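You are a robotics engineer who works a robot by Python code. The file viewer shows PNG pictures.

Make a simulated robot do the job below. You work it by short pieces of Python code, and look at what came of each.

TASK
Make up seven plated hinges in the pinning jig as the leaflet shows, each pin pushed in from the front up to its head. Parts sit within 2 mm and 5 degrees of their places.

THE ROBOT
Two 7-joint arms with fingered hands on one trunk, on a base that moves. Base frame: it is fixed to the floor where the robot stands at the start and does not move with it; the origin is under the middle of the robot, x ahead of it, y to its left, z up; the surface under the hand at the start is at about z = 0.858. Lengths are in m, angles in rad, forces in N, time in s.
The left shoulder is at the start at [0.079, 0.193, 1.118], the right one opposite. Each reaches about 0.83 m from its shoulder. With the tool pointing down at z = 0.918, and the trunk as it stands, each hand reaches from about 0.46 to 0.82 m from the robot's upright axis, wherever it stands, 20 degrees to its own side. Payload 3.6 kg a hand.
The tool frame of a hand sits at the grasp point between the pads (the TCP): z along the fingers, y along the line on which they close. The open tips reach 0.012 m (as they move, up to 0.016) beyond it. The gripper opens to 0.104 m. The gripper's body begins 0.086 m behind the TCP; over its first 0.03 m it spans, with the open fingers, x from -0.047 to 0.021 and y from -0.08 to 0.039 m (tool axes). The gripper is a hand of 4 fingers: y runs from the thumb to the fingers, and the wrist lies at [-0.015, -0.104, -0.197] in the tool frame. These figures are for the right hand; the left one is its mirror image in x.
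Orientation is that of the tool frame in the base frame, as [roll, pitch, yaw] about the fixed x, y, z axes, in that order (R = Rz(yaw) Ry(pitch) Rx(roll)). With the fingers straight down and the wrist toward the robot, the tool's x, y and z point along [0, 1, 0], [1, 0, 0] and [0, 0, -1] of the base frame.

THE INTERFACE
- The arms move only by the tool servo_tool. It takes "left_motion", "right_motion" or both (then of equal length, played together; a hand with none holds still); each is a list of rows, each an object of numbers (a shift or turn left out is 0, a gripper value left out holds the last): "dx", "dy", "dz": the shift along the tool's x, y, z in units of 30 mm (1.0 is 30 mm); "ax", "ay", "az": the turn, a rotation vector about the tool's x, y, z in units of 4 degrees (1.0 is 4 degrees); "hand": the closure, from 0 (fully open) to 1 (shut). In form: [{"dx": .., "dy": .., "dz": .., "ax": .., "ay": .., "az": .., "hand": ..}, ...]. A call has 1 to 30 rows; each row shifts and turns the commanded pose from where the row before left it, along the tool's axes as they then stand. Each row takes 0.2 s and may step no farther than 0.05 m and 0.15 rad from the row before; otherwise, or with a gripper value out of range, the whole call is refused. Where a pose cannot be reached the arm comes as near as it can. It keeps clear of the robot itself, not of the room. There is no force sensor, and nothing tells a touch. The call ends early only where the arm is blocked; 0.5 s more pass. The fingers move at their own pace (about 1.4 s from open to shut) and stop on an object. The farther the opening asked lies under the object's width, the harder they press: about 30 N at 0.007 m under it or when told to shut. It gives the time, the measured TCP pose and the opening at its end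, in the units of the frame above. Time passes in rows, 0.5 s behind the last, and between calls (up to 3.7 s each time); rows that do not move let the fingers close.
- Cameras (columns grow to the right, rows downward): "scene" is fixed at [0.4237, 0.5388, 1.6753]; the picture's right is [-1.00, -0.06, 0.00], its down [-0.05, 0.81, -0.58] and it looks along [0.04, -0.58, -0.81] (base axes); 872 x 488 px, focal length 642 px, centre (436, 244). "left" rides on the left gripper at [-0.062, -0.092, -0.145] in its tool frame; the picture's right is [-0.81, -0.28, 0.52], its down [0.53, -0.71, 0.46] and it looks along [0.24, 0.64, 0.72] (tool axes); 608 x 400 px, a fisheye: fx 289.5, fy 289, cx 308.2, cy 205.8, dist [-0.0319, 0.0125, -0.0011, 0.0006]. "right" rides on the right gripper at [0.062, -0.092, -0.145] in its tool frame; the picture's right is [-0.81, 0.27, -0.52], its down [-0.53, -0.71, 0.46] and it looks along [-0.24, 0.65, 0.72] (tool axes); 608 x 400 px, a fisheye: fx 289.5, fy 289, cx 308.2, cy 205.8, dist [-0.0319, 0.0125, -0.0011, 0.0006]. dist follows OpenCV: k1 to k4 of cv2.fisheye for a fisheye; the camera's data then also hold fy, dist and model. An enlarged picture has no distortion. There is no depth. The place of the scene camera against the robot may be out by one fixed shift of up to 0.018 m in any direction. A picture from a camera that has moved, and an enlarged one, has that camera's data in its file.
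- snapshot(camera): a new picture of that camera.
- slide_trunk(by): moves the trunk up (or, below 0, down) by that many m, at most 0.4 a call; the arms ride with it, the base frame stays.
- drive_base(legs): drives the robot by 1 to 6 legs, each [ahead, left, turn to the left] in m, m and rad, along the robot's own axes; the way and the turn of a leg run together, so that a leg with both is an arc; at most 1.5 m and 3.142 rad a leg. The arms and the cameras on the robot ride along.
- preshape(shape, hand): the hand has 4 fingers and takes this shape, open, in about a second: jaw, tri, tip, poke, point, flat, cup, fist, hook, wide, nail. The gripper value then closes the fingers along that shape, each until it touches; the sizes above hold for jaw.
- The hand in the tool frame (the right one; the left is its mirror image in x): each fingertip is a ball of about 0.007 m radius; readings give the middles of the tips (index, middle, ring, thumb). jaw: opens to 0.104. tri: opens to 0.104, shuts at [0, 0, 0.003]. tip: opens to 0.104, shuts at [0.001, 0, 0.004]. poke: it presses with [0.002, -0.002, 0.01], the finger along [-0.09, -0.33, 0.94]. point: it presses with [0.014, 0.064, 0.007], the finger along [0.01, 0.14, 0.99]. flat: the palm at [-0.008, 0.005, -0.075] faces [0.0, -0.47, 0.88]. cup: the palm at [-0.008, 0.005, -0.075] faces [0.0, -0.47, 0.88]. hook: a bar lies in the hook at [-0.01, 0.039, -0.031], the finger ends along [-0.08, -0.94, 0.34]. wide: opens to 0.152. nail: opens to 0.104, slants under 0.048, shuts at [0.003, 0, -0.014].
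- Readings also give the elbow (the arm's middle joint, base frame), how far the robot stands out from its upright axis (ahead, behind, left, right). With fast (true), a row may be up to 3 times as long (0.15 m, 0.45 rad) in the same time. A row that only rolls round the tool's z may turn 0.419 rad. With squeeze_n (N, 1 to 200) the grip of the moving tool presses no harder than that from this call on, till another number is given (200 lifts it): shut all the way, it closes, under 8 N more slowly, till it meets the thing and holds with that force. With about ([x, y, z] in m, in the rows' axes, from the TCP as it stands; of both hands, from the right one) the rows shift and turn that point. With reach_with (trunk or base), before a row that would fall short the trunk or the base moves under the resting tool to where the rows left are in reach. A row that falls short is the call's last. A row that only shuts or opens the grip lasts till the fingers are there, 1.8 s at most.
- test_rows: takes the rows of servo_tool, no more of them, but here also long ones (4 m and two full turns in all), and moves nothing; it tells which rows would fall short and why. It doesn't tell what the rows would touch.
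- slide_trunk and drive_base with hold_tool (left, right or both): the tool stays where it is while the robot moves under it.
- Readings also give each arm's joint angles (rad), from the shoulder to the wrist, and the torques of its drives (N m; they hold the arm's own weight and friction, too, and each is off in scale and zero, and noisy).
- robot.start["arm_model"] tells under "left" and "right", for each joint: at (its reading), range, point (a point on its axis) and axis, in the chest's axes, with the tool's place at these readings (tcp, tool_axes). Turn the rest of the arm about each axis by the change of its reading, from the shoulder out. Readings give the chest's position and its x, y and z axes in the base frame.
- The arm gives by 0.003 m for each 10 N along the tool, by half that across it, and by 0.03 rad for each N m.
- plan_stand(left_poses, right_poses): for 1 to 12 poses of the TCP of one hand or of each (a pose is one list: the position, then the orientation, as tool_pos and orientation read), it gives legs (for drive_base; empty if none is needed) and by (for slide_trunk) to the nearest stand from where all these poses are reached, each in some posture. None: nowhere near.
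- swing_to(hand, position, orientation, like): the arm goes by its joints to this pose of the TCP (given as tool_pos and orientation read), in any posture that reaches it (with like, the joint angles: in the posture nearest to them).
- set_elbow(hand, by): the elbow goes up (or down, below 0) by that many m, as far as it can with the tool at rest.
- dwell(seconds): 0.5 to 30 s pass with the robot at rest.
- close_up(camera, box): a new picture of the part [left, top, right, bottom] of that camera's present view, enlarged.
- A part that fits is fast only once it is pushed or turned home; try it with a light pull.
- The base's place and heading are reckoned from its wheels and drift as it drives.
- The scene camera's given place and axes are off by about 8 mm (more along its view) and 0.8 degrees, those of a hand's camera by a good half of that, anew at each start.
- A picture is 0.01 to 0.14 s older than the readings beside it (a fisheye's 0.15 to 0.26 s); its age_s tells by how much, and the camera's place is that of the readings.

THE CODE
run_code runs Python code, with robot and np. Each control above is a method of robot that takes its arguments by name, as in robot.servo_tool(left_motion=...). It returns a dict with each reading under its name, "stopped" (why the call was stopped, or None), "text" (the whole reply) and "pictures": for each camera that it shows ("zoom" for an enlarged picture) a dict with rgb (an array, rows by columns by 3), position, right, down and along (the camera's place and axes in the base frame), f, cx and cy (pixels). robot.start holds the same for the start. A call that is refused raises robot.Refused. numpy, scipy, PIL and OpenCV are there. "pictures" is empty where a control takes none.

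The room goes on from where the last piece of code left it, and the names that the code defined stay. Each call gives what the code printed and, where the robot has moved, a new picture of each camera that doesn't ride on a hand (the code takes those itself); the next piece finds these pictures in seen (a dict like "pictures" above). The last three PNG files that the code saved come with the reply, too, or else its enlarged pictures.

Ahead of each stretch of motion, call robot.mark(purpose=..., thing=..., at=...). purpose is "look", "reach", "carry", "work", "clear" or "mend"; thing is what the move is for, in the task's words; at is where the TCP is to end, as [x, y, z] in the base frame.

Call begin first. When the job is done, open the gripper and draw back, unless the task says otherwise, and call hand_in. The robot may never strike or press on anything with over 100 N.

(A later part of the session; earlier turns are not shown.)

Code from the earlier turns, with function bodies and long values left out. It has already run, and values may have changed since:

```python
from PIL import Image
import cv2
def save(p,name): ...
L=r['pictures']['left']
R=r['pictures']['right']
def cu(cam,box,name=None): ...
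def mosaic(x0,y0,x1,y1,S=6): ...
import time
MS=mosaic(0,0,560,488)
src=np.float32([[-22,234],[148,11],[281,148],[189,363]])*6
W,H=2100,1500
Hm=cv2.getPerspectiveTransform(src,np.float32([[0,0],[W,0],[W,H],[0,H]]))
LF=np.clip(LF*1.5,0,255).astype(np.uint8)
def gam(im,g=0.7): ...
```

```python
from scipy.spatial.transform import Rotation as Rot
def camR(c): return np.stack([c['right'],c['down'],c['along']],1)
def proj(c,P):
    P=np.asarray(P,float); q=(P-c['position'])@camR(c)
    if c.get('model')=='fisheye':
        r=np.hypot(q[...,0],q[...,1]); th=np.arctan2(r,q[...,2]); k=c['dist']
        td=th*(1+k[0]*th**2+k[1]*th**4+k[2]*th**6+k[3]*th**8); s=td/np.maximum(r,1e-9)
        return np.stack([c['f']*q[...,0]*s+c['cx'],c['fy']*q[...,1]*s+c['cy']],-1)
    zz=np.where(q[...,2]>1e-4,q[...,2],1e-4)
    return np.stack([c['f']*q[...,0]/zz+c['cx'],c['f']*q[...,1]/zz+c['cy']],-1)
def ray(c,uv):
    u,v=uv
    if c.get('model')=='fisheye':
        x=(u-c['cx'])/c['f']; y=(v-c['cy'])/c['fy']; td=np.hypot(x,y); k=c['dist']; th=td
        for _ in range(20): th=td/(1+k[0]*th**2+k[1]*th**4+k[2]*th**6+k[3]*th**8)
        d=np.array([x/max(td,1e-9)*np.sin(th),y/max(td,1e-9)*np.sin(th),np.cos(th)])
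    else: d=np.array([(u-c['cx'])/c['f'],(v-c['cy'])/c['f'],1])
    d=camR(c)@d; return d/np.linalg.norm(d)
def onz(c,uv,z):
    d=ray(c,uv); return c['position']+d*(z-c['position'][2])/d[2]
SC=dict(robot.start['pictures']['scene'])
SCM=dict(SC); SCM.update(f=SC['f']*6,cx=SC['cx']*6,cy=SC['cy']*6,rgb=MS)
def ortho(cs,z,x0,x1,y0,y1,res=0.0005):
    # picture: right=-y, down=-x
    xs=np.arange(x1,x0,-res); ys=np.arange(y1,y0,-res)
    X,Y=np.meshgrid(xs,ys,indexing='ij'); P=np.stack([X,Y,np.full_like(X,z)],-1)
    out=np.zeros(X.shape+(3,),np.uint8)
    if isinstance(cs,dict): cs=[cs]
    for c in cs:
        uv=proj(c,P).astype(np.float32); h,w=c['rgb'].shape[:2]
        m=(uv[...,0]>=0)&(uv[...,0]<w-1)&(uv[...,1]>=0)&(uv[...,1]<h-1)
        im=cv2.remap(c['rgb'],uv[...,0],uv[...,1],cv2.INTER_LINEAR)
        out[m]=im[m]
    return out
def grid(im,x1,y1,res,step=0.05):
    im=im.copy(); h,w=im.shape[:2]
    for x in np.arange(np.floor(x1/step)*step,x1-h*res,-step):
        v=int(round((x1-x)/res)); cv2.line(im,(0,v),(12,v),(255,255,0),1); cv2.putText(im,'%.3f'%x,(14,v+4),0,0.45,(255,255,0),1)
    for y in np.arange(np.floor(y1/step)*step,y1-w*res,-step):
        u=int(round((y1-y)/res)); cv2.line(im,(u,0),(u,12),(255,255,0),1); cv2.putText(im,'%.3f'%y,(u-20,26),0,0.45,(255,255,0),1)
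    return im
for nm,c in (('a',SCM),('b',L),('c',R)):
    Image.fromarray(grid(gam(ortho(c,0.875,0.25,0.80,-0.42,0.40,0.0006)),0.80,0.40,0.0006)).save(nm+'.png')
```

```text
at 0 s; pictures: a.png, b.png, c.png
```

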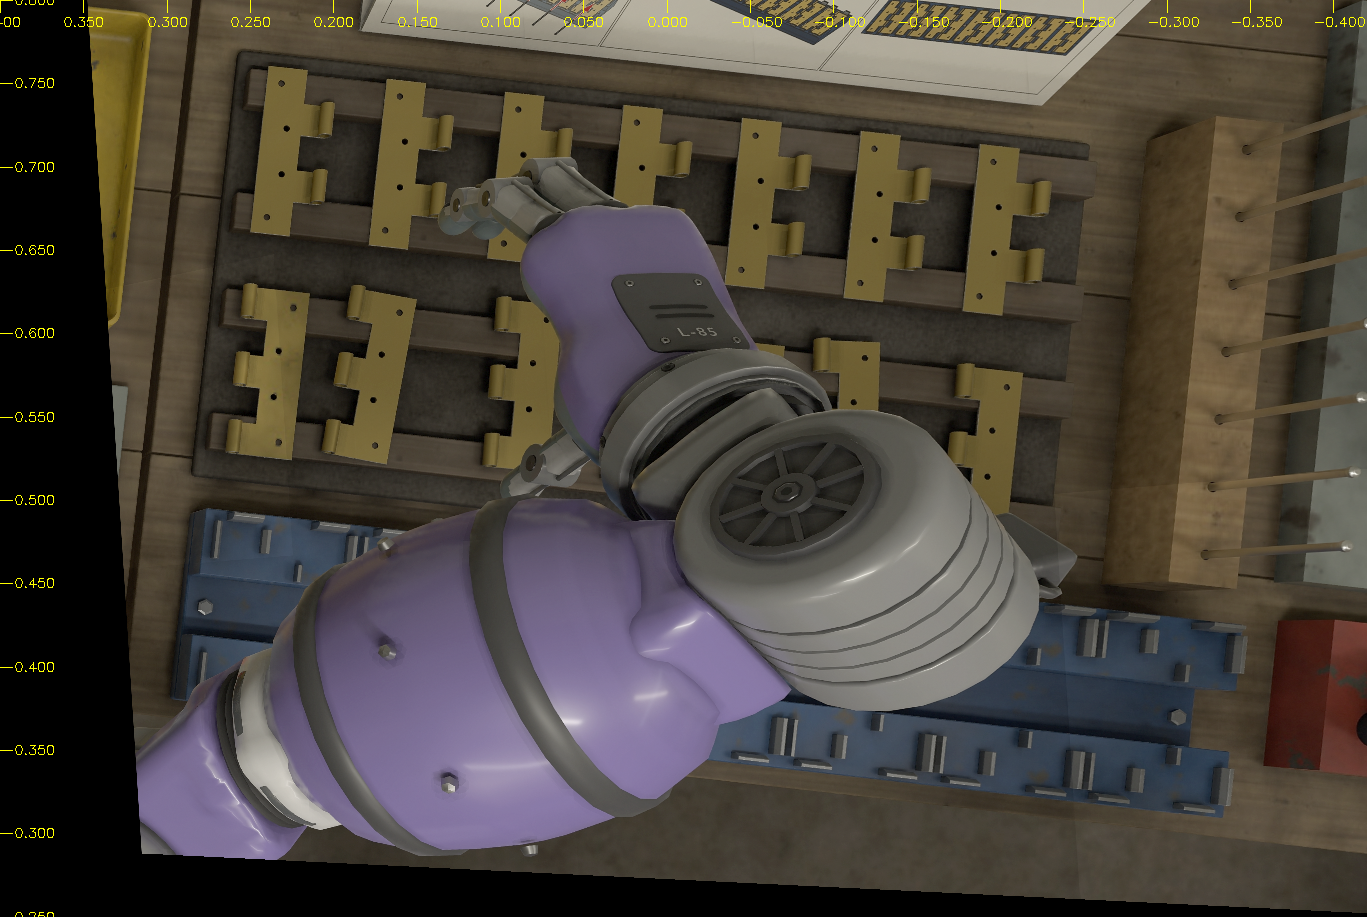

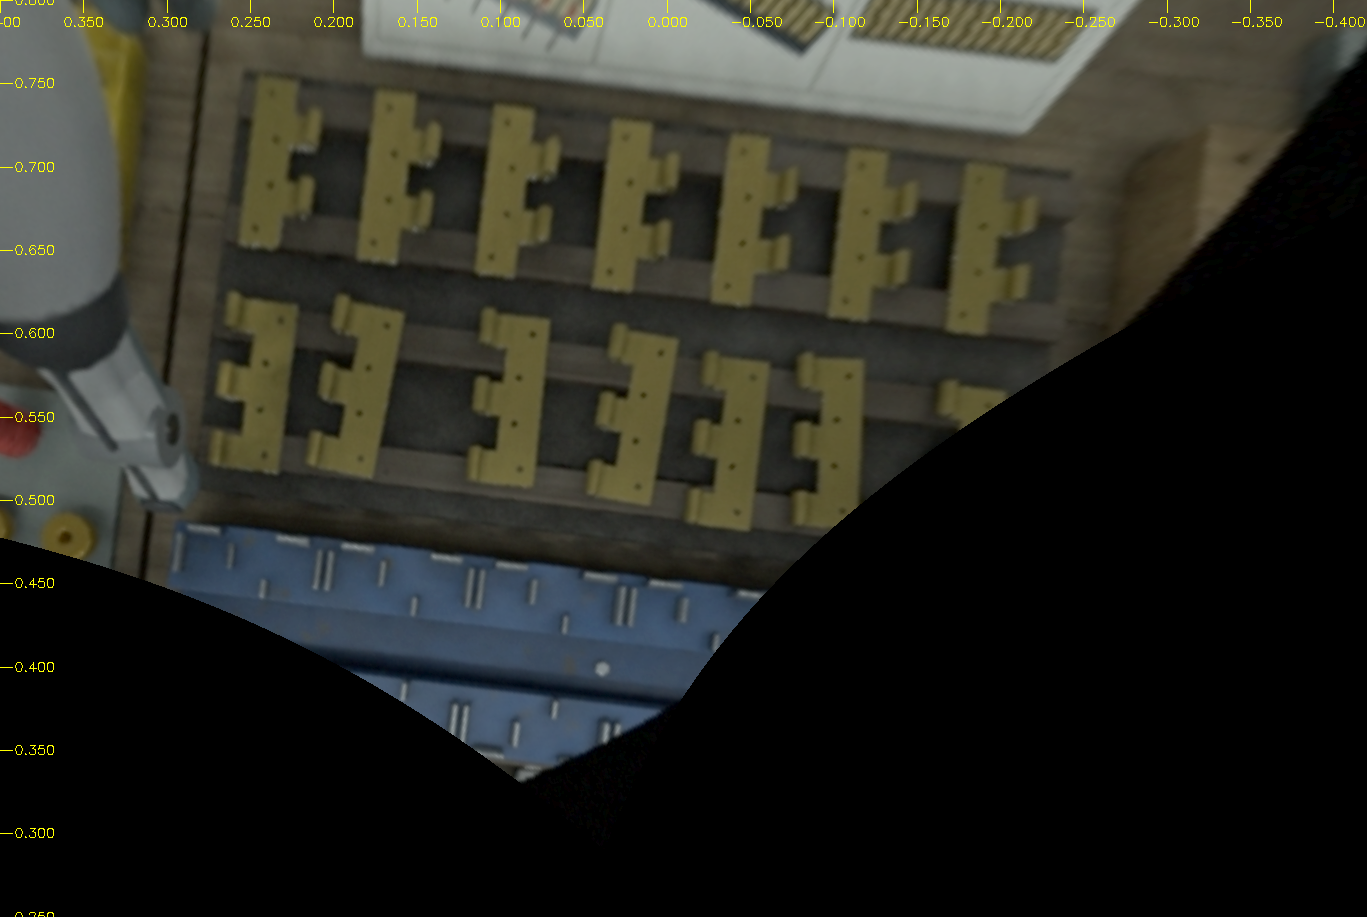

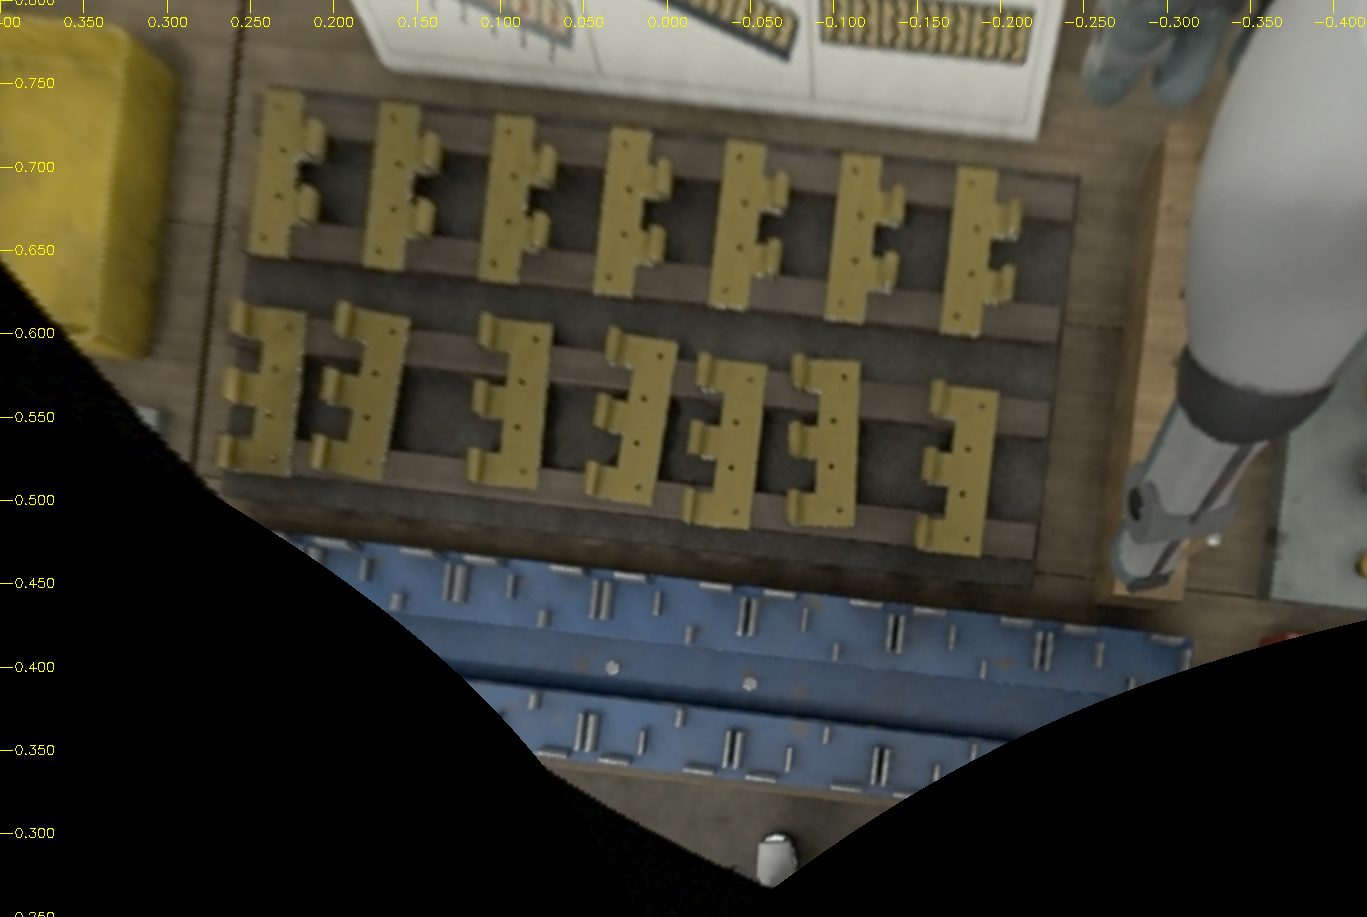

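```python
def zoomat(cam,c,P,half=34,name=None,g=0.7):
    u,v=proj(c,P)
    if cam=='scene': box=[u-half*872/488,v-half,u+half*872/488,v+half]
    else: box=[u-half,v-half,u+half,v+half]
    W_,H_=(872,488) if cam=='scene' else (608,400)
    if box[0]<0: box[2]-=box[0]; box[0]=0
    if box[1]<0: box[3]-=box[1]; box[1]=0
    if box[2]>W_: box[0]-=box[2]-W_; box[2]=W_
    if box[3]>H_: box[1]-=box[3]-H_; box[3]=H_
    z=cu(cam,box)
    if name: Image.fromarray(gam(z['rgb'],g)).save(name)
    return z
z=zoomat('right',R,[0.39,-0.09,0.875],50,'a.png');print({k:v for k,v in z.items() if k!='rgb'}, z['rgb'].shape)
z=zoomat('right',R,[0.53,-0.09,0.875],50,'b.png')
z=zoomat('right',R,[0.54,-0.2,1.10],50,'c.png')
```

```text
{'position': array([ 0.3895, -0.1348,  1.2493]), 'right': array([ 0.2745, -0.8092,  0.5196]), 'down': array([-0.7121, -0.5341, -0.4555]), 'along': array([ 0.6461, -0.245 , -0.7229]), 'f': 687.1, 'cx': 997.3, 'cy': -148.8, 'age_s': 0.166} (608, 608, 3)
at 0 s; pictures: a.png, b.png, c.png
```

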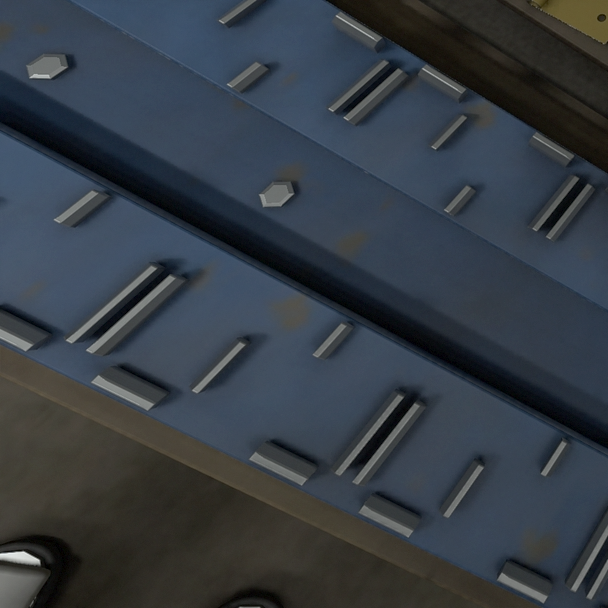

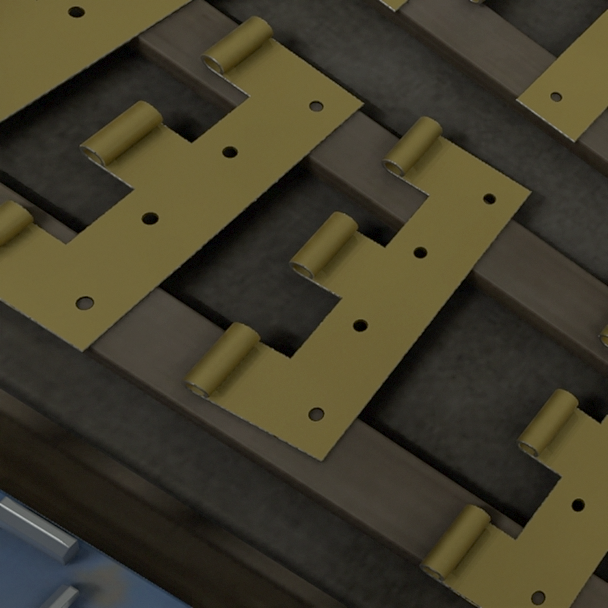

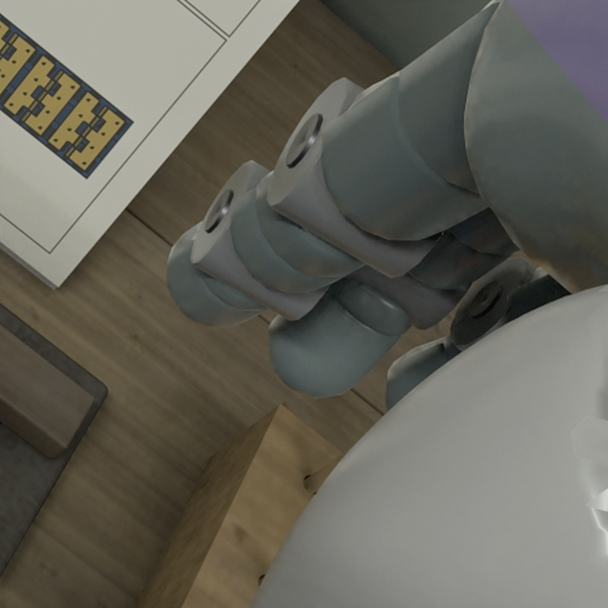

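```python
import os,pickle,glob
def tiles(cam,c,pts,half):
    out=[]
    for P in pts:
        u,v=proj(c,P)
        W_,H_=(872,488) if cam=='scene' else (608,400)
        if -half*0.7<u<W_+half*0.7 and -half*0.7<v<H_+half*0.7:
            try: out.append(zoomat(cam,c,P,half))
            except Exception as e: print('x',P,e)
    return out
yawB=np.radians(-6.5)
def Rz(a): return np.array([[np.cos(a),-np.sin(a),0],[np.sin(a),np.cos(a),0],[0,0,1]])
pts=[Rz(yawB)@np.array([x,y,0.875]) for x in (0.40,0.55,0.68) for y in np.arange(-0.24,0.36,0.085)]
t=time.time()
TL0=tiles('left',L,pts,50); TR0=tiles('right',R,pts,50)
print(time.time()-t,len(TL0),len(TR0))
Image.fromarray(grid(gam(ortho(TL0,0.875,0.30,0.78,-0.34,0.32,0.00045)),0.78,0.32,0.00045)).save('a.png')
Image.fromarray(grid(gam(ortho(TR0,0.875,0.30,0.78,-0.34,0.32,0.00045)),0.78,0.32,0.00045)).save('b.png')
print(os.listdir('.')[:10])
```

```text
27.85572338104248 20 23
['now.json', '.link', 'mos.png', 'leaflet.png', 'L.png', '.new', 'a.png', 'R.png', '.mark', 'c.png']
at 0 s; pictures: a.png, b.png
```

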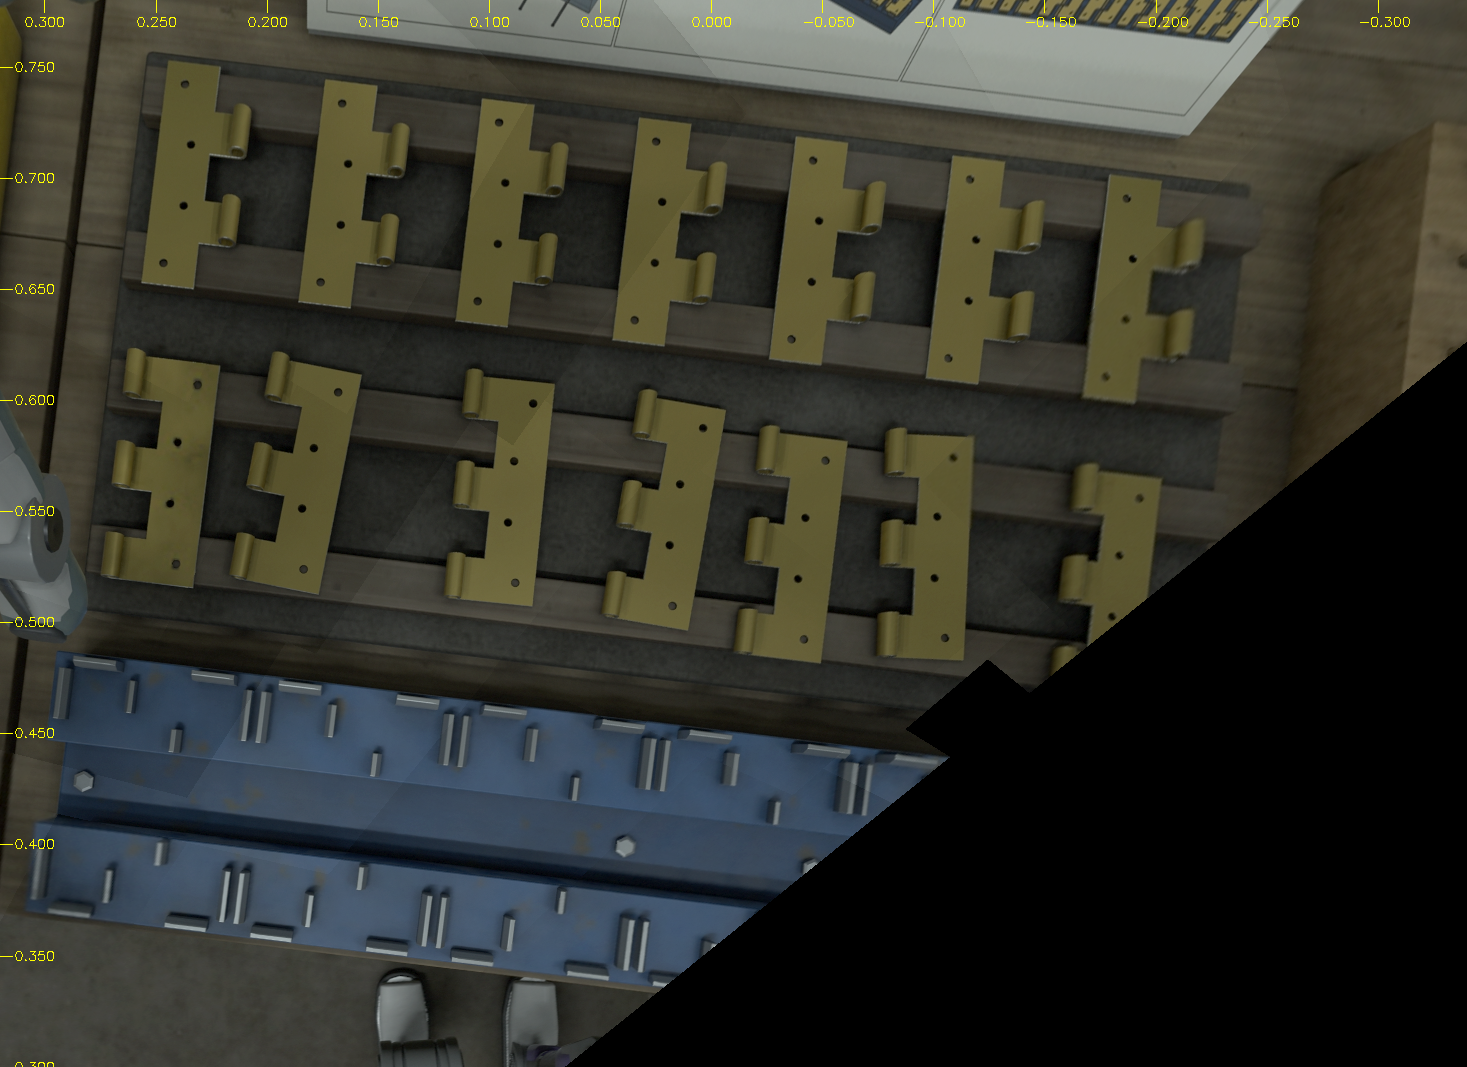

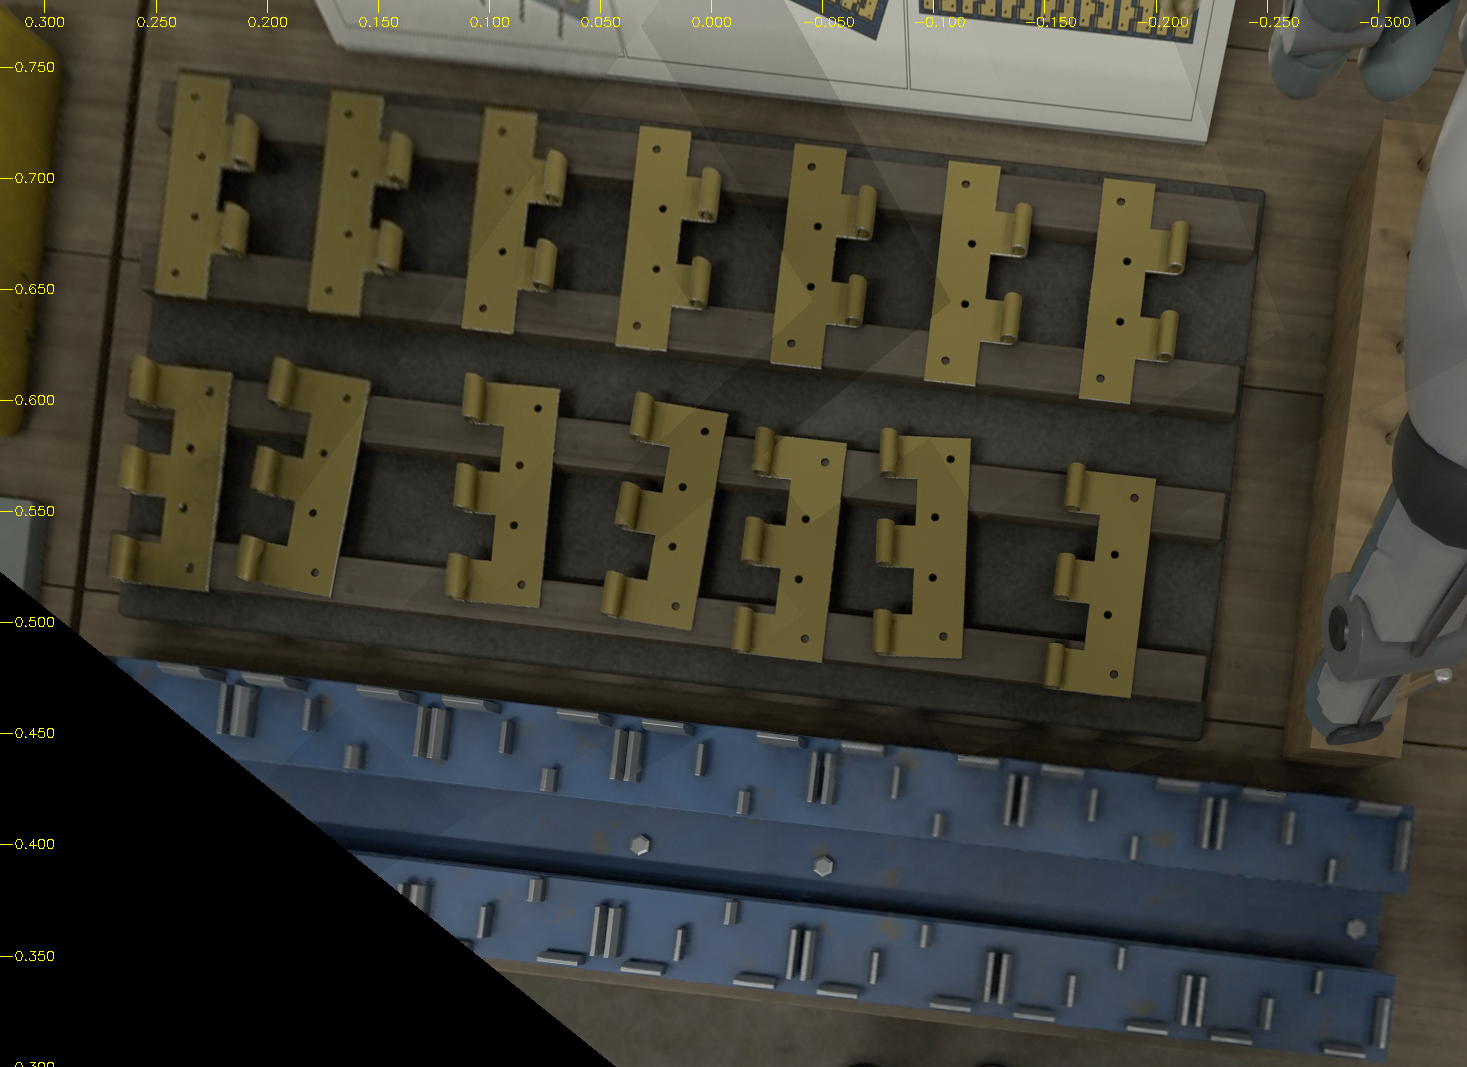

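```python
from scipy import ndimage as ndi
from scipy.optimize import least_squares
def yellow(im):
    f=im.astype(float); r,g,b=f[...,0],f[...,1],f[...,2]
    return ((r+g)/2-b)/(r+g+b+30)
def holes(cs,z,x0,x1,y0,y1,res=0.0002,show=None):
    im=ortho(cs,z,x0,x1,y0,y1,res); f=im.astype(float); Y=(f[...,0]+f[...,1])/2-f[...,2]
    Y=cv2.GaussianBlur(Y,(0,0),1.0)
    thr=0.55*np.percentile(Y,93)
    m=Y>thr
    lab,n=ndi.label(~m); out=[]
    for i,s in enumerate(ndi.find_objects(lab)):
        a=(lab[s]==i+1); A=a.sum()*res*res*1e6
        h,w=a.shape
        if 4<A<22 and 0.6<h/w<1.6 and a.mean()>0.6:
            v,u=ndi.center_of_mass(a); out.append([x1-(v+s[0].start)*res,y1-(u+s[1].start)*res,z,A])
    return np.array(out)
hS=holes(SCM,0.875,0.45,0.78,-0.24,0.30); hL=holes(TL0,0.875,0.45,0.78,-0.24,0.30); hR=holes(TR0,0.875,0.45,0.78,-0.24,0.30)
print(len(hS),len(hL),len(hR), np.median(hS[:,3]),np.median(hL[:,3]),np.median(hR[:,3]))
import matplotlib
```

```text
40 55 54 11.46 10.76 9.920000000000002
Traceback (most recent call last):
  File "code11", line 21, in <module>
    import matplotlib
ModuleNotFoundError: No module named 'matplotlib'
at 0 s; pictures: none, as the robot has not moved
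```

```python
def corr(c,d):
    # d: 3 shift (camera axes), 3 rot (camera axes)
    c2=dict(c); Rm=camR(c); c2['position']=c['position']+Rm@d[:3]; Rn=Rm@Rot.from_rotvec(d[3:]).as_matrix()
    c2['right'],c2['down'],c2['along']=Rn[:,0],Rn[:,1],Rn[:,2]; return c2
def dirc(c,P):
    q=(np.asarray(P)-c['position'])@camR(c); return q/np.linalg.norm(q,axis=-1,keepdims=True)
# match
pts=[]; obs=[]
allp=list(hL[:,:3])
for p in hR[:,:3]:
    if np.min(np.linalg.norm(np.array(allp)-p,axis=1))>0.012: allp.append(p)
allp=np.array(allp); print(len(allp))
cams0={'S':SC,'L':L,'R':R}
for k,h in (('S',hS),('L',hL),('R',hR)):
    for p in h[:,:3]:
        pp=p+(np.array([-0.007,0.008,0]) if k=='S' else 0)
        d=np.linalg.norm(allp-pp,axis=1); j=d.argmin()
        if d[j]<0.012: obs.append((k,j,dirc(cams0[k],p)))
print(len(obs))
def res0(x):
    cs={k:corr(cams0[k],x[i*6:i*6+6]) for i,k in enumerate('SLR')}
    z=x[18]; P=np.c_[x[19:].reshape(-1,2),np.full(len(allp),z)]
    r=[]
    for k in 'SLR':
        o=[a for a in obs if a[0]==k]; J=[a[1] for a in o]; D=np.array([a[2] for a in o])
        r.append(((dirc(cs[k],P[J])-D)*np.linalg.norm(P[J]-cs[k]['position'],axis=1)[:,None]).ravel()/0.00015)
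    r+= [x[0:3]/0.010,x[3:6]/0.009,x[6:9]/0.003,x[9:12]/0.005,x[12:15]/0.003,x[15:18]/0.005]
    return np.concatenate(r)
x0=np.r_[np.zeros(18),0.875,allp[:,:2].ravel()]
s=least_squares(res0,x0,loss='soft_l1',x_scale=0.001)
np.set_printoptions(precision=4,suppress=True,linewidth=150)
print(s.x[:19], np.std(s.fun[:-18])*0.15)
P0=np.c_[s.x[19:].reshape(-1,2),np.full(len(allp),s.x[18])]
dS,dL,dR=s.x[0:6],s.x[6:12],s.x[12:18]
Q=P0@Rz(yawB)
far=Q[Q[:,0]>0.61]; far=far[np.lexsort((far[:,0],-np.round((far[:,1]-0.3)/0.07)))]
print(far)
```

```text
56
149
[ 0.0144  0.0056  0.0072 -0.0048 -0.0059  0.0104  0.0011  0.001   0.0025 -0.0012  0.0006 -0.0019  0.0023 -0.0019 -0.0024 -0.0032 -0.0044  0.0035
  0.8756] 0.032903809634458506
[[ 0.6277  0.3191  0.8756]
 [ 0.6541  0.313   0.8756]
 [ 0.6815  0.3129  0.8756]
 [ 0.7079  0.3187  0.8756]
 [ 0.6273  0.2486  0.8756]
 [ 0.6537  0.2426  0.8756]
 [ 0.6811  0.2424  0.8756]
 [ 0.7077  0.2482  0.8756]
 [ 0.6271  0.1781  0.8756]
 [ 0.6534  0.172   0.8756]
 [ 0.6808  0.172   0.8756]
 [ 0.7073  0.1777  0.8756]
 [ 0.6268  0.1076  0.8756]
 [ 0.6531  0.1015  0.8756]
 [ 0.6805  0.1015  0.8756]
 [ 0.707   0.1072  0.8756]
 [ 0.6264  0.037   0.8756]
 [ 0.6528  0.031   0.8756]
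 [ 0.6802  0.0309  0.8756]
 [ 0.7067  0.0366  0.8756]
 [ 0.6261 -0.0335  0.8756]
 [ 0.6525 -0.0394  0.8756]
 [ 0.6799 -0.0395  0.8756]
 [ 0.7064 -0.0338  0.8756]
 [ 0.6259 -0.104   0.8756]
 [ 0.6523 -0.11    0.8756]
 [ 0.6796 -0.1101  0.8756]
 [ 0.7061 -0.1044  0.8756]]
at 0 s; pictures: none, as the robot has not moved
```

```python
yawB=np.radians(-6.745); RB=Rz(yawB)
SCMc=corr(SCM,dS); TL0c=[corr(c,dL) for c in TL0]; TR0c=[corr(c,dR) for c in TR0]
def orthoB(cs,z,x0,x1,y0,y1,res=0.0002,RBm=None,best=True):
    RBm=RB if RBm is None else RBm
    xs=np.arange(x1,x0,-res); ys=np.arange(y1,y0,-res)
    X,Y=np.meshgrid(xs,ys,indexing='ij'); P=np.stack([X,Y,np.full_like(X,z)],-1)@RBm.T
    out=np.zeros(X.shape+(3,),np.uint8)
    if isinstance(cs,dict): cs=[cs]
    for c in sorted(cs,key=lambda c:c['f']):
        uv=proj(c,P).astype(np.float32); h,w=c['rgb'].shape[:2]
        m=(uv[...,0]>=0)&(uv[...,0]<w-1)&(uv[...,1]>=0)&(uv[...,1]<h-1)
        if not m.any(): continue
        im=cv2.remap(c['rgb'],uv[...,0],uv[...,1],cv2.INTER_CUBIC)
        out[m]=im[m]
    return out
def ob(cs,z,x0,x1,y0,y1,res=0.0002,step=0.01,g=0.7):
    return grid(gam(orthoB(cs,z,x0,x1,y0,y1,res),g),x1,y1,res,step)
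a=ob(TL0c,0.8756,0.48,0.73,0.10,0.20,0.0002); b=ob(TR0c,0.8756,0.48,0.73,-0.16,-0.06,0.0002); c=ob(SCMc,0.8756,0.48,0.73,0.25,0.35,0.0002)
Image.fromarray(np.hstack([a,b,c])).save('a.png')
a=ob(TL0c,0.882,0.32,0.46,0.06,0.18,0.00017); b=ob(TR0c,0.882,0.32,0.46,0.06,0.18,0.00017)
Image.fromarray(np.hstack([a,b])).save('b.png')
```

```text
at 0 s; pictures: a.png, b.png
```

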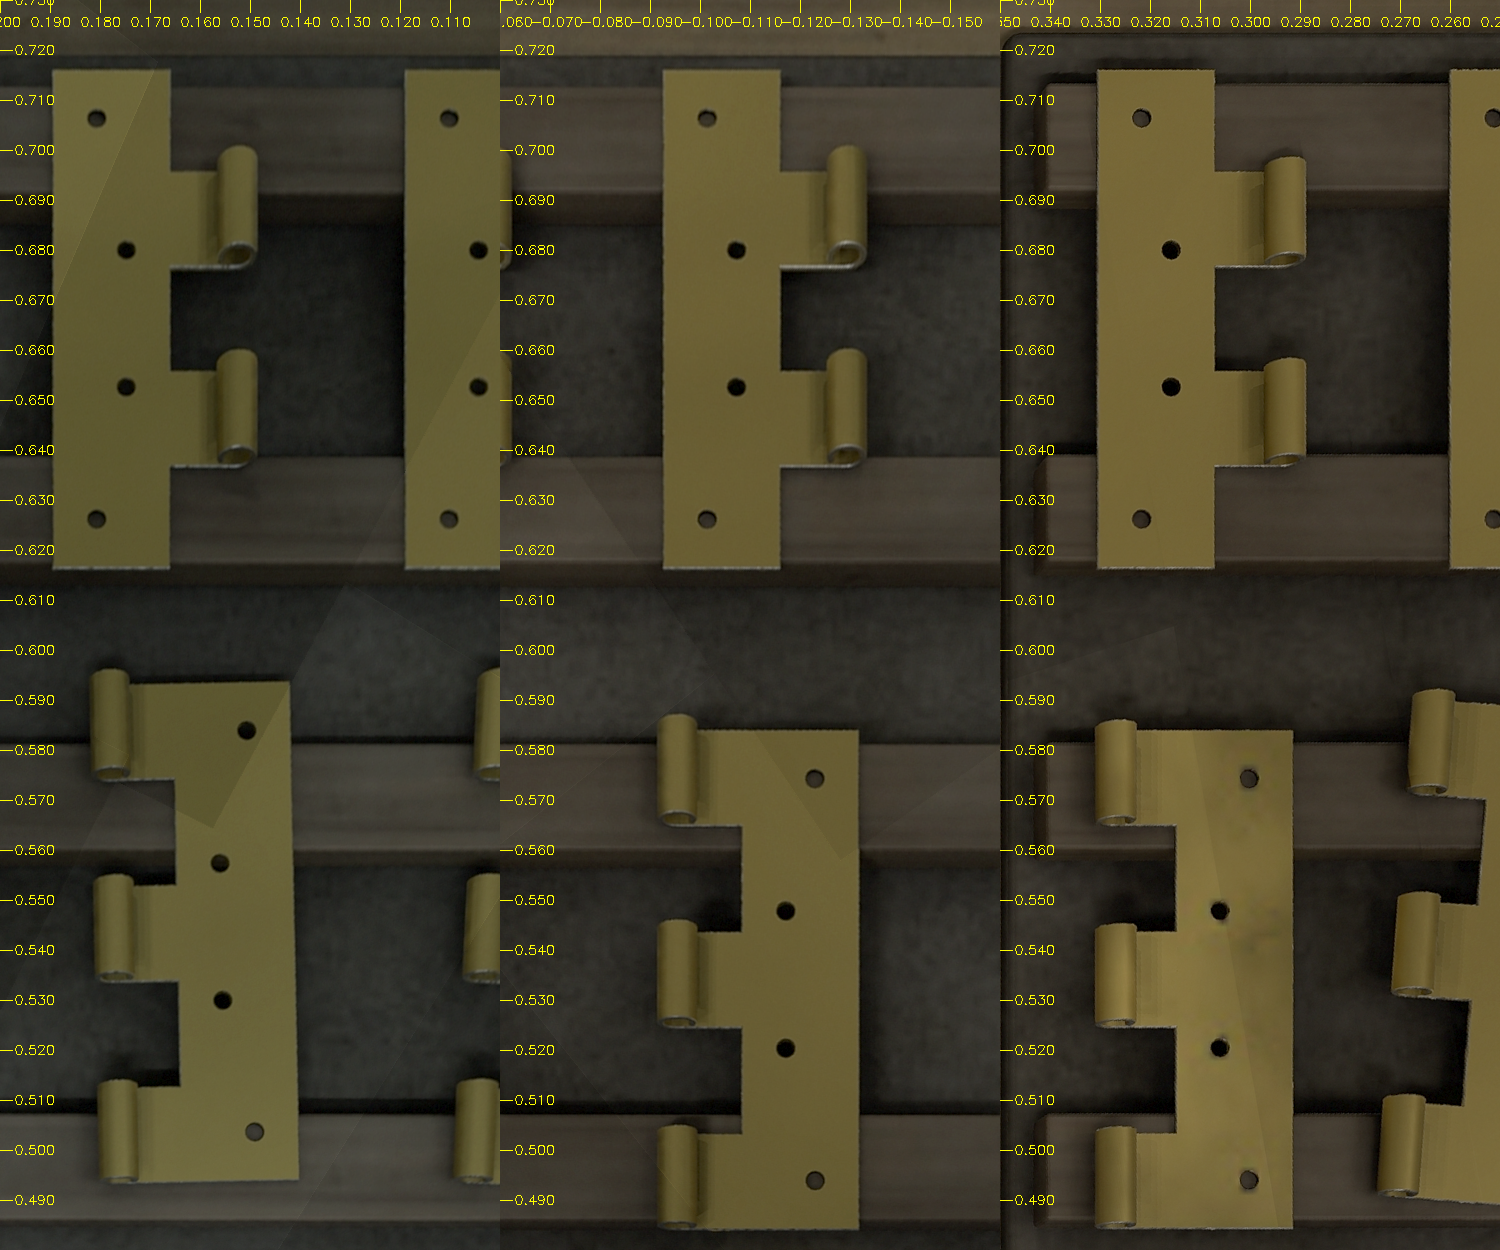

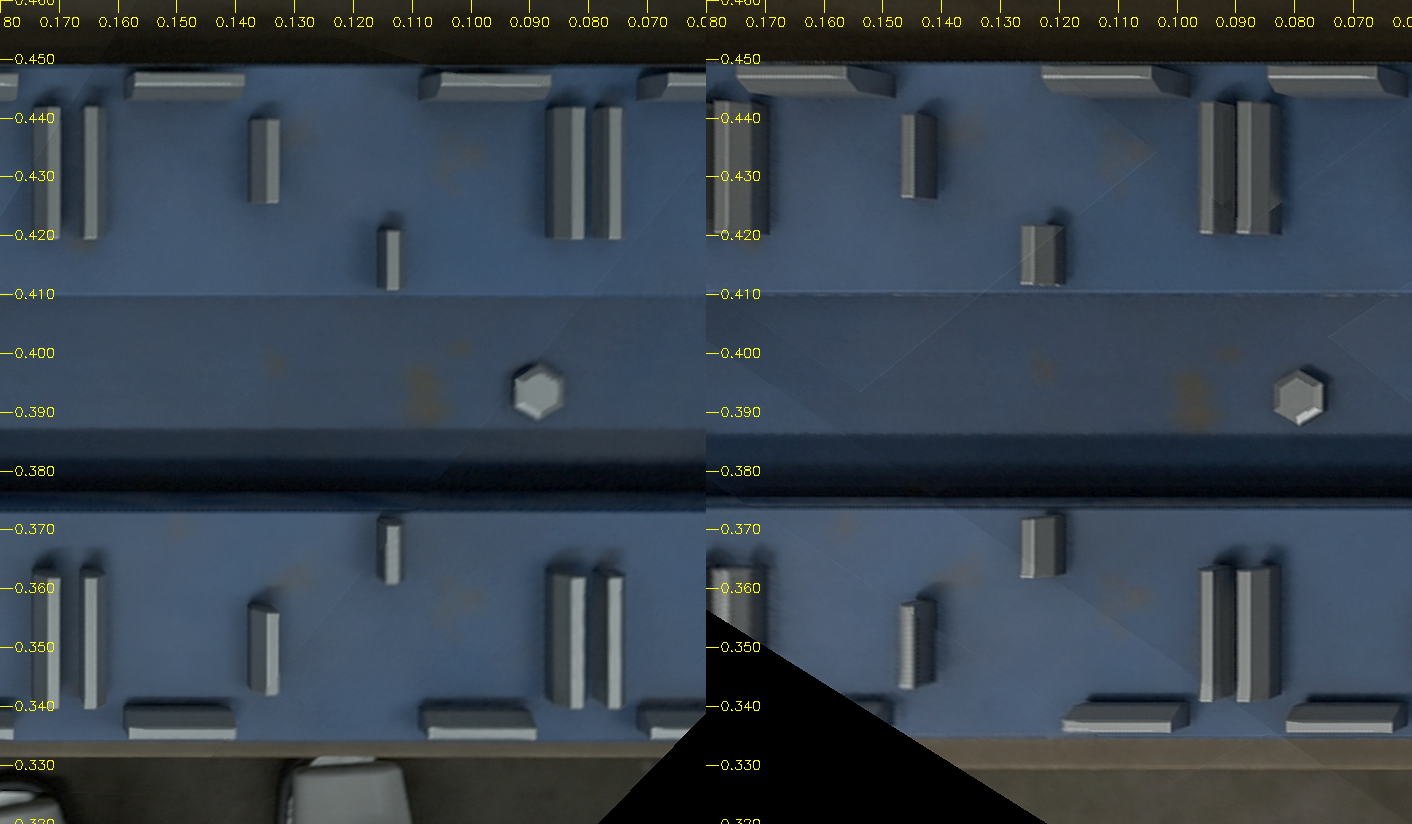

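```python
def B2W(p): return RB@np.asarray(p,float)
def Rtool(y,z):
    y=np.asarray(y,float); z=np.asarray(z,float); z=z/np.linalg.norm(z); y=y-z*(y@z); y/=np.linalg.norm(y)
    return np.stack([np.cross(y,z),y,z],1)
def pose(p,Rm): return list(map(float,p))+list(map(float,Rot.from_matrix(Rm).as_euler('xyz')))
RLd=RB@Rtool([0,-1,0],[0,0,-1]); RRd=RB@Rtool([0,1,0],[0,0,-1])
def ps(l=None,r=None):
    kw={}
    if l: kw['left_poses']=l
    if r: kw['right_poses']=r
    o=robot.plan_stand(**kw); return o['text']
Lp=[pose(B2W(p),RLd) for p in ([0.535,0.31,0.875],[0.535,-0.11,0.875],[0.39,0.285,0.89],[0.39,-0.245,0.89])]
Rp=[pose(B2W(p),RRd) for p in ([0.666,0.32,0.875],[0.666,-0.105,0.875],[0.39,0.325,0.9],[0.39,-0.205,0.9])]
print(ps(l=Lp)); print(ps(r=Rp)); print(ps(Lp,Rp))
```

```text
legs: [[0.075, 0.0, 0.0]]
by: 0.0
legs: [[0.15, 0.075, 0.0], [0.0, 0.0, 0.262]]
by: 0.0
legs: None
by: None
at 0 s; pictures: scene
```

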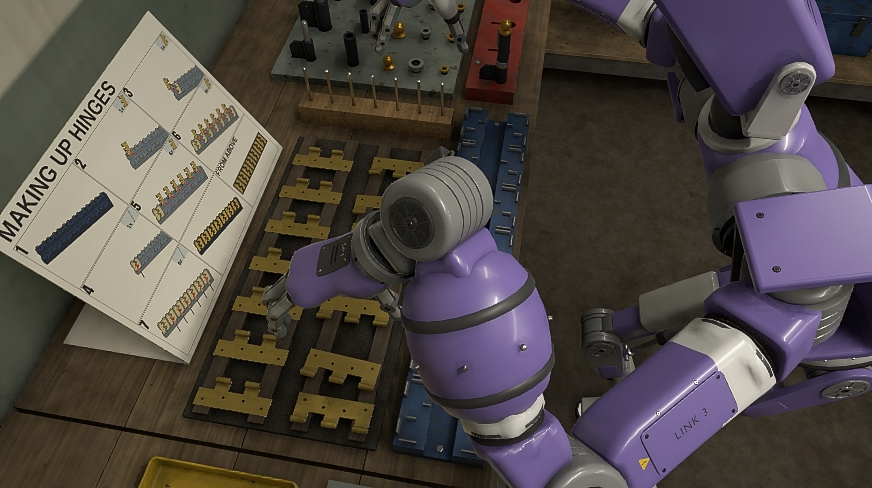

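```python
AM=robot.start['arm_model']
def rotm(ax,a):
    K=np.array([[0,-ax[2],ax[1]],[ax[2],0,-ax[0]],[-ax[1],ax[0],0]]); return np.eye(3)+np.sin(a)*K+(1-np.cos(a))*K@K
MOD={h:dict(at=np.array(AM[h]['at']),rng=np.array(AM[h]['range']),pt=np.array(AM[h]['point']),ax=np.array([np.array(a)/np.linalg.norm(a) for a in AM[h]['axis']]),tcp=np.array(AM[h]['tcp']),R=Rot.from_matrix(np.array(AM[h]['tool_axes']).T).as_matrix()) for h in('left','right')}
def fk(h,q,full=False):
    m=MOD[h]; Rm=np.eye(3); t=np.zeros(3); pts=[];axs=[]
    for i in range(7):
        pts.append(Rm@m['pt'][i]+t); axs.append(Rm@m['ax'][i])
        Ri=rotm(m['ax'][i],q[i]-m['at'][i]); t=t+Rm@(m['pt'][i]-Ri@m['pt'][i]); Rm=Rm@Ri
    p=Rm@m['tcp']+t; Rt=Rm@m['R']
    return (p,Rt,np.array(pts),np.array(axs)) if full else (p,Rt)
CH0=(np.array(robot.start['chest position']),np.array(robot.start['chest axes']).T)
def ik(h,p,Rm,q0,ch=None,it=80,mar=0.05):
    ch=ch or CH0; pc=ch[1].T@(np.asarray(p)-ch[0]); Rc=ch[1].T@Rm; m=MOD[h]; q=np.array(q0,float); lo=m['rng'][:,0]+mar; hi=m['rng'][:,1]-mar
    for k in range(it):
        pp,RR,pts,axs=fk(h,q,True); e=np.r_[pc-pp,0.25*Rot.from_matrix(Rc@RR.T).as_rotvec()]
        if np.linalg.norm(e)<2e-4: break
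        J=np.vstack([np.cross(axs,pp-pts).T,0.25*axs.T])
        for _ in range(3):
            dq=J.T@np.linalg.solve(J@J.T+1e-4*np.eye(6),e); bad=((q<=lo)&(dq<0))|((q>=hi)&(dq>0))
            if not bad.any(): break
            J[:,bad]=0
        dq*=min(1,0.3/(np.abs(dq).max()+1e-9)); q=np.clip(q+dq,lo,hi)
    return q,np.linalg.norm(e)
for h in ('left','right'):
    p,Rm,pts,axs=fk(h,MOD[h]['at'],True); print(pts@CH0[1].T+CH0[0])
def reachmap(h,Rm,z,xs,ys,ch=None,seeds=None):
    print('      '+' '.join('%5.2f'%y for y in ys))
    for x in xs:
        row=[]
        for y in ys:
            ok=None
            for q0 in (seeds or [MOD[h]['at']]):
                q,e=ik(h,[x,y,z],Rm,q0,ch)
                if e<1e-3: ok=q;break
            row.append('  .  ' if ok is None else '%5.2f'%np.min(np.minimum(ok-MOD[h]['rng'][:,0],MOD[h]['rng'][:,1]-ok)))
        print('%5.2f '%x+' '.join(row))
xs=np.arange(0.75,0.24,-0.05); ys=np.arange(0.5,-0.51,-0.1)
reachmap('right',Rtool([0,1,0],[0,0,-1]),0.88,xs,ys)
reachmap('right',Rtool([0,-1,0],[0,0,-1]),0.88,xs,ys)
```

```text
[[0.0788 0.1247 1.1176]
 [0.0788 0.1927 1.1176]
 [0.1447 0.256  1.0974]
 [0.3158 0.3924 1.0708]
 [0.3708 0.3525 1.1395]
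 [0.4345 0.2363 1.2837]
 [0.4676 0.2363 1.2398]]
[[ 0.0788 -0.1245  1.1176]
 [ 0.0788 -0.1925  1.1176]
 [ 0.1403 -0.2625  1.109 ]
 [ 0.3009 -0.4134  1.1089]
 [ 0.3421 -0.3575  1.176 ]
 [ 0.3764 -0.2117  1.3023]
 [ 0.4096 -0.2117  1.2584]]
       0.50  0.40  0.30  0.20  0.10  0.00 -0.10 -0.20 -0.30 -0.40 -0.50
 0.75   .     .     .     .     .     .     .     .     .     .     .  
 0.70   .     .     .     .     .     .     .     .     .     .     .  
 0.65   .     .     .     .     .     .     .     .     .     .     .  
 0.60   .     .     .     .     .     .     .     .     .     .     .  
 0.55   .     .     .     .     .     .     .     .     .     .     .  
 0.50   .     .     .     .     .     .     .     .     .     .     .  
 0.45   .     .     .     .     .     .     .     .     .     .    0.05
 0.40   .     .     .     .     .     .     .     .     .    0.05  0.05
 0.35   .     .    0.05  0.05  0.05   .     .     .     .    0.05  0.05
 0.30   .     .    0.09  0.11  0.05  0.05   .     .     .     .    0.05
 0.25   .     .    0.10  0.27  0.09   .     .     .     .     .     .  
       0.50  0.40  0.30  0.20  0.10  0.00 -0.10 -0.20 -0.30 -0.40 -0.50
 0.75   .     .     .     .     .     .     .     .     .     .     .  
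 0.70   .     .     .     .     .     .     .     .     .     .     .  
 0.65   .     .     .     .     .     .    0.14  0.12  0.13  0.20  0.12
 0.60   .     .     .     .     .    0.09  0.07  0.08  0.09  0.10  0.21
 0.55   .     .     .     .     .    0.06  0.07  0.07  0.08  0.08  0.14
 0.50   .     .     .     .     .    0.06  0.07  0.08  0.08  0.08  0.12
 0.45   .     .     .     .    0.05  0.08  0.08  0.08  0.07  0.07  0.15
 0.40   .     .     .     .    0.08  0.10  0.10  0.09  0.09  0.08  0.23
 0.35   .     .     .     .    0.10  0.14  0.13  0.11  0.06  0.06  0.33
 0.30   .     .     .     .    0.06  0.19  0.17   .     .     .    0.19
 0.25   .     .     .     .     .    0.28  0.05   .     .     .    0.06
at 0 s; pictures: none, as the robot has not moved
```

```python
def flip(q):
    q=np.array(q,float); q[4]+=np.pi*(1 if q[4]<0 else -1); q[5]*=-1; q[6]+=np.pi*(1 if q[6]<0 else -1); return q
for h in ('left','right'):
    print(fk(h,MOD[h]['at'])[0],fk(h,flip(MOD[h]['at']))[0], flip(MOD[h]['at']))
def seeds(h,fl):
    a=MOD[h]['at'].copy(); a=flip(a) if fl else a
    out=[a]
    for d in (-1.3,1.3):
        b=a.copy(); b[6]=np.clip(b[6]+d,-2.9,2.9); out.append(b)
    return out
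xs=np.arange(0.70,0.24,-0.05)
for h,fl,sy in (('right',1,1),('right',1,-1),('left',0,1),('left',0,-1)):
    print(h,'flip' if fl else '', 'tool y =',sy)
    reachmap(h,Rtool([0,sy,0],[0,0,-1]),0.88,xs,ys,seeds=seeds(h,fl))
```

```text
[0.4282 0.2212 0.2147] [0.4283 0.2211 0.2146] [ 1.8251  0.7432 -0.5604  1.9085 -2.1379  1.9736 -2.4405]
[ 0.3691 -0.1968  0.2003] [ 0.3691 -0.1968  0.2003] [ 1.9829  0.8449 -0.6987  2.0956  1.2287 -1.9921  0.9535]
right flip tool y = 1
       0.50  0.40  0.30  0.20  0.10  0.00 -0.10 -0.20 -0.30 -0.40 -0.50
 0.70   .     .     .     .     .     .     .     .     .     .     .  
 0.65   .     .     .     .     .    0.46  0.48  0.37   .     .     .  
 0.60   .     .     .     .    0.41  0.59  0.50  0.39  0.28   .     .  
 0.55   .     .     .    0.24  0.54  0.60  0.52  0.43  0.31  0.17   .  
 0.50   .     .     .    0.35  0.63  0.62  0.55  0.48  0.37  0.22  0.05
 0.45   .     .    0.08  0.41  0.67  0.62  0.58  0.54  0.46  0.31  0.09
 0.40   .     .    0.13  0.44  0.57  0.41  0.37  0.44  0.62  0.52  0.26
 0.35   .     .    0.15  0.44  0.39  0.22  0.18  0.26  0.45  0.58  0.42
 0.30   .     .    0.14  0.43  0.23  0.05   .    0.08  0.29  0.54  0.48
 0.25   .     .    0.10  0.39  0.09   .     .     .    0.16  0.48  0.48
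right flip tool y = -1
       0.50  0.40  0.30  0.20  0.10  0.00 -0.10 -0.20 -0.30 -0.40 -0.50
 0.70   .     .     .     .     .     .     .     .     .     .     .  
 0.65   .     .     .     .     .     .    0.14  0.12  0.13  0.20  0.44
 0.60   .     .     .     .     .    0.09  0.07  0.08  0.09  0.10  0.23
 0.55   .     .     .     .     .    0.06  0.07  0.07  0.08  0.08  0.14
 0.50   .     .     .     .     .    0.06  0.07  0.08  0.08  0.08  0.12
 0.45   .     .     .     .     .    0.06  0.05  0.08  0.07  0.07  0.15
 0.40   .     .     .     .     .    0.06   .     .    0.09  0.08  0.23
 0.35   .     .     .     .     .     .     .     .    0.06  0.06  0.33
 0.30   .     .     .     .     .     .     .     .     .     .    0.19
 0.25   .     .     .     .     .     .     .     .     .     .    0.06
left  tool y = 1
       0.50  0.40  0.30  0.20  0.10  0.00 -0.10 -0.20 -0.30 -0.40 -0.50
 0.70   .     .     .     .     .     .     .     .     .     .     .  
 0.65  0.42  0.17  0.11  0.10  0.13   .     .     .     .     .     .  
 0.60  0.19  0.09  0.09  0.08  0.07  0.08   .     .     .     .     .  
 0.55  0.09  0.06  0.06  0.07  0.07  0.06   .     .     .     .     .  
 0.50  0.06  0.08  0.08  0.07  0.07  0.06   .     .     .     .     .  
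 0.45  0.10  0.06  0.07  0.08  0.05  0.06   .     .     .     .     .  
 0.40  0.21  0.06  0.08   .     .    0.06   .     .     .     .     .  
 0.35  0.33  0.05  0.06   .     .     .     .     .     .     .     .  
 0.30  0.19   .     .     .     .     .     .     .     .     .     .  
 0.25  0.06   .     .     .     .     .     .     .     .     .     .  
left  tool y = -1
       0.50  0.40  0.30  0.20  0.10  0.00 -0.10 -0.20 -0.30 -0.40 -0.50
 0.70   .     .     .     .     .     .     .     .     .     .     .  
 0.65   .     .     .    0.35  0.44  0.44   .     .     .     .     .  
 0.60   .     .    0.23  0.33  0.42  0.52  0.38   .     .     .     .  
 0.55   .    0.12  0.23  0.34  0.43  0.51  0.50  0.21   .     .     .  
 0.50  0.05  0.13  0.27  0.36  0.44  0.50  0.57  0.31   .     .     .  
 0.45  0.05  0.19  0.32  0.40  0.45  0.50  0.56  0.36  0.05   .     .  
 0.40  0.10  0.27  0.40  0.44  0.37  0.41  0.53  0.39  0.10   .     .  
 0.35  0.05  0.17  0.40  0.25  0.18  0.22  0.39  0.40  0.12   .     .  
 0.30  0.06  0.05  0.22  0.08   .    0.05  0.23  0.38  0.11   .     .  
 0.25  0.05  0.05  0.05   .     .     .    0.10  0.35  0.08   .     .
at 0 s; pictures: none, as the robot has not moved
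```

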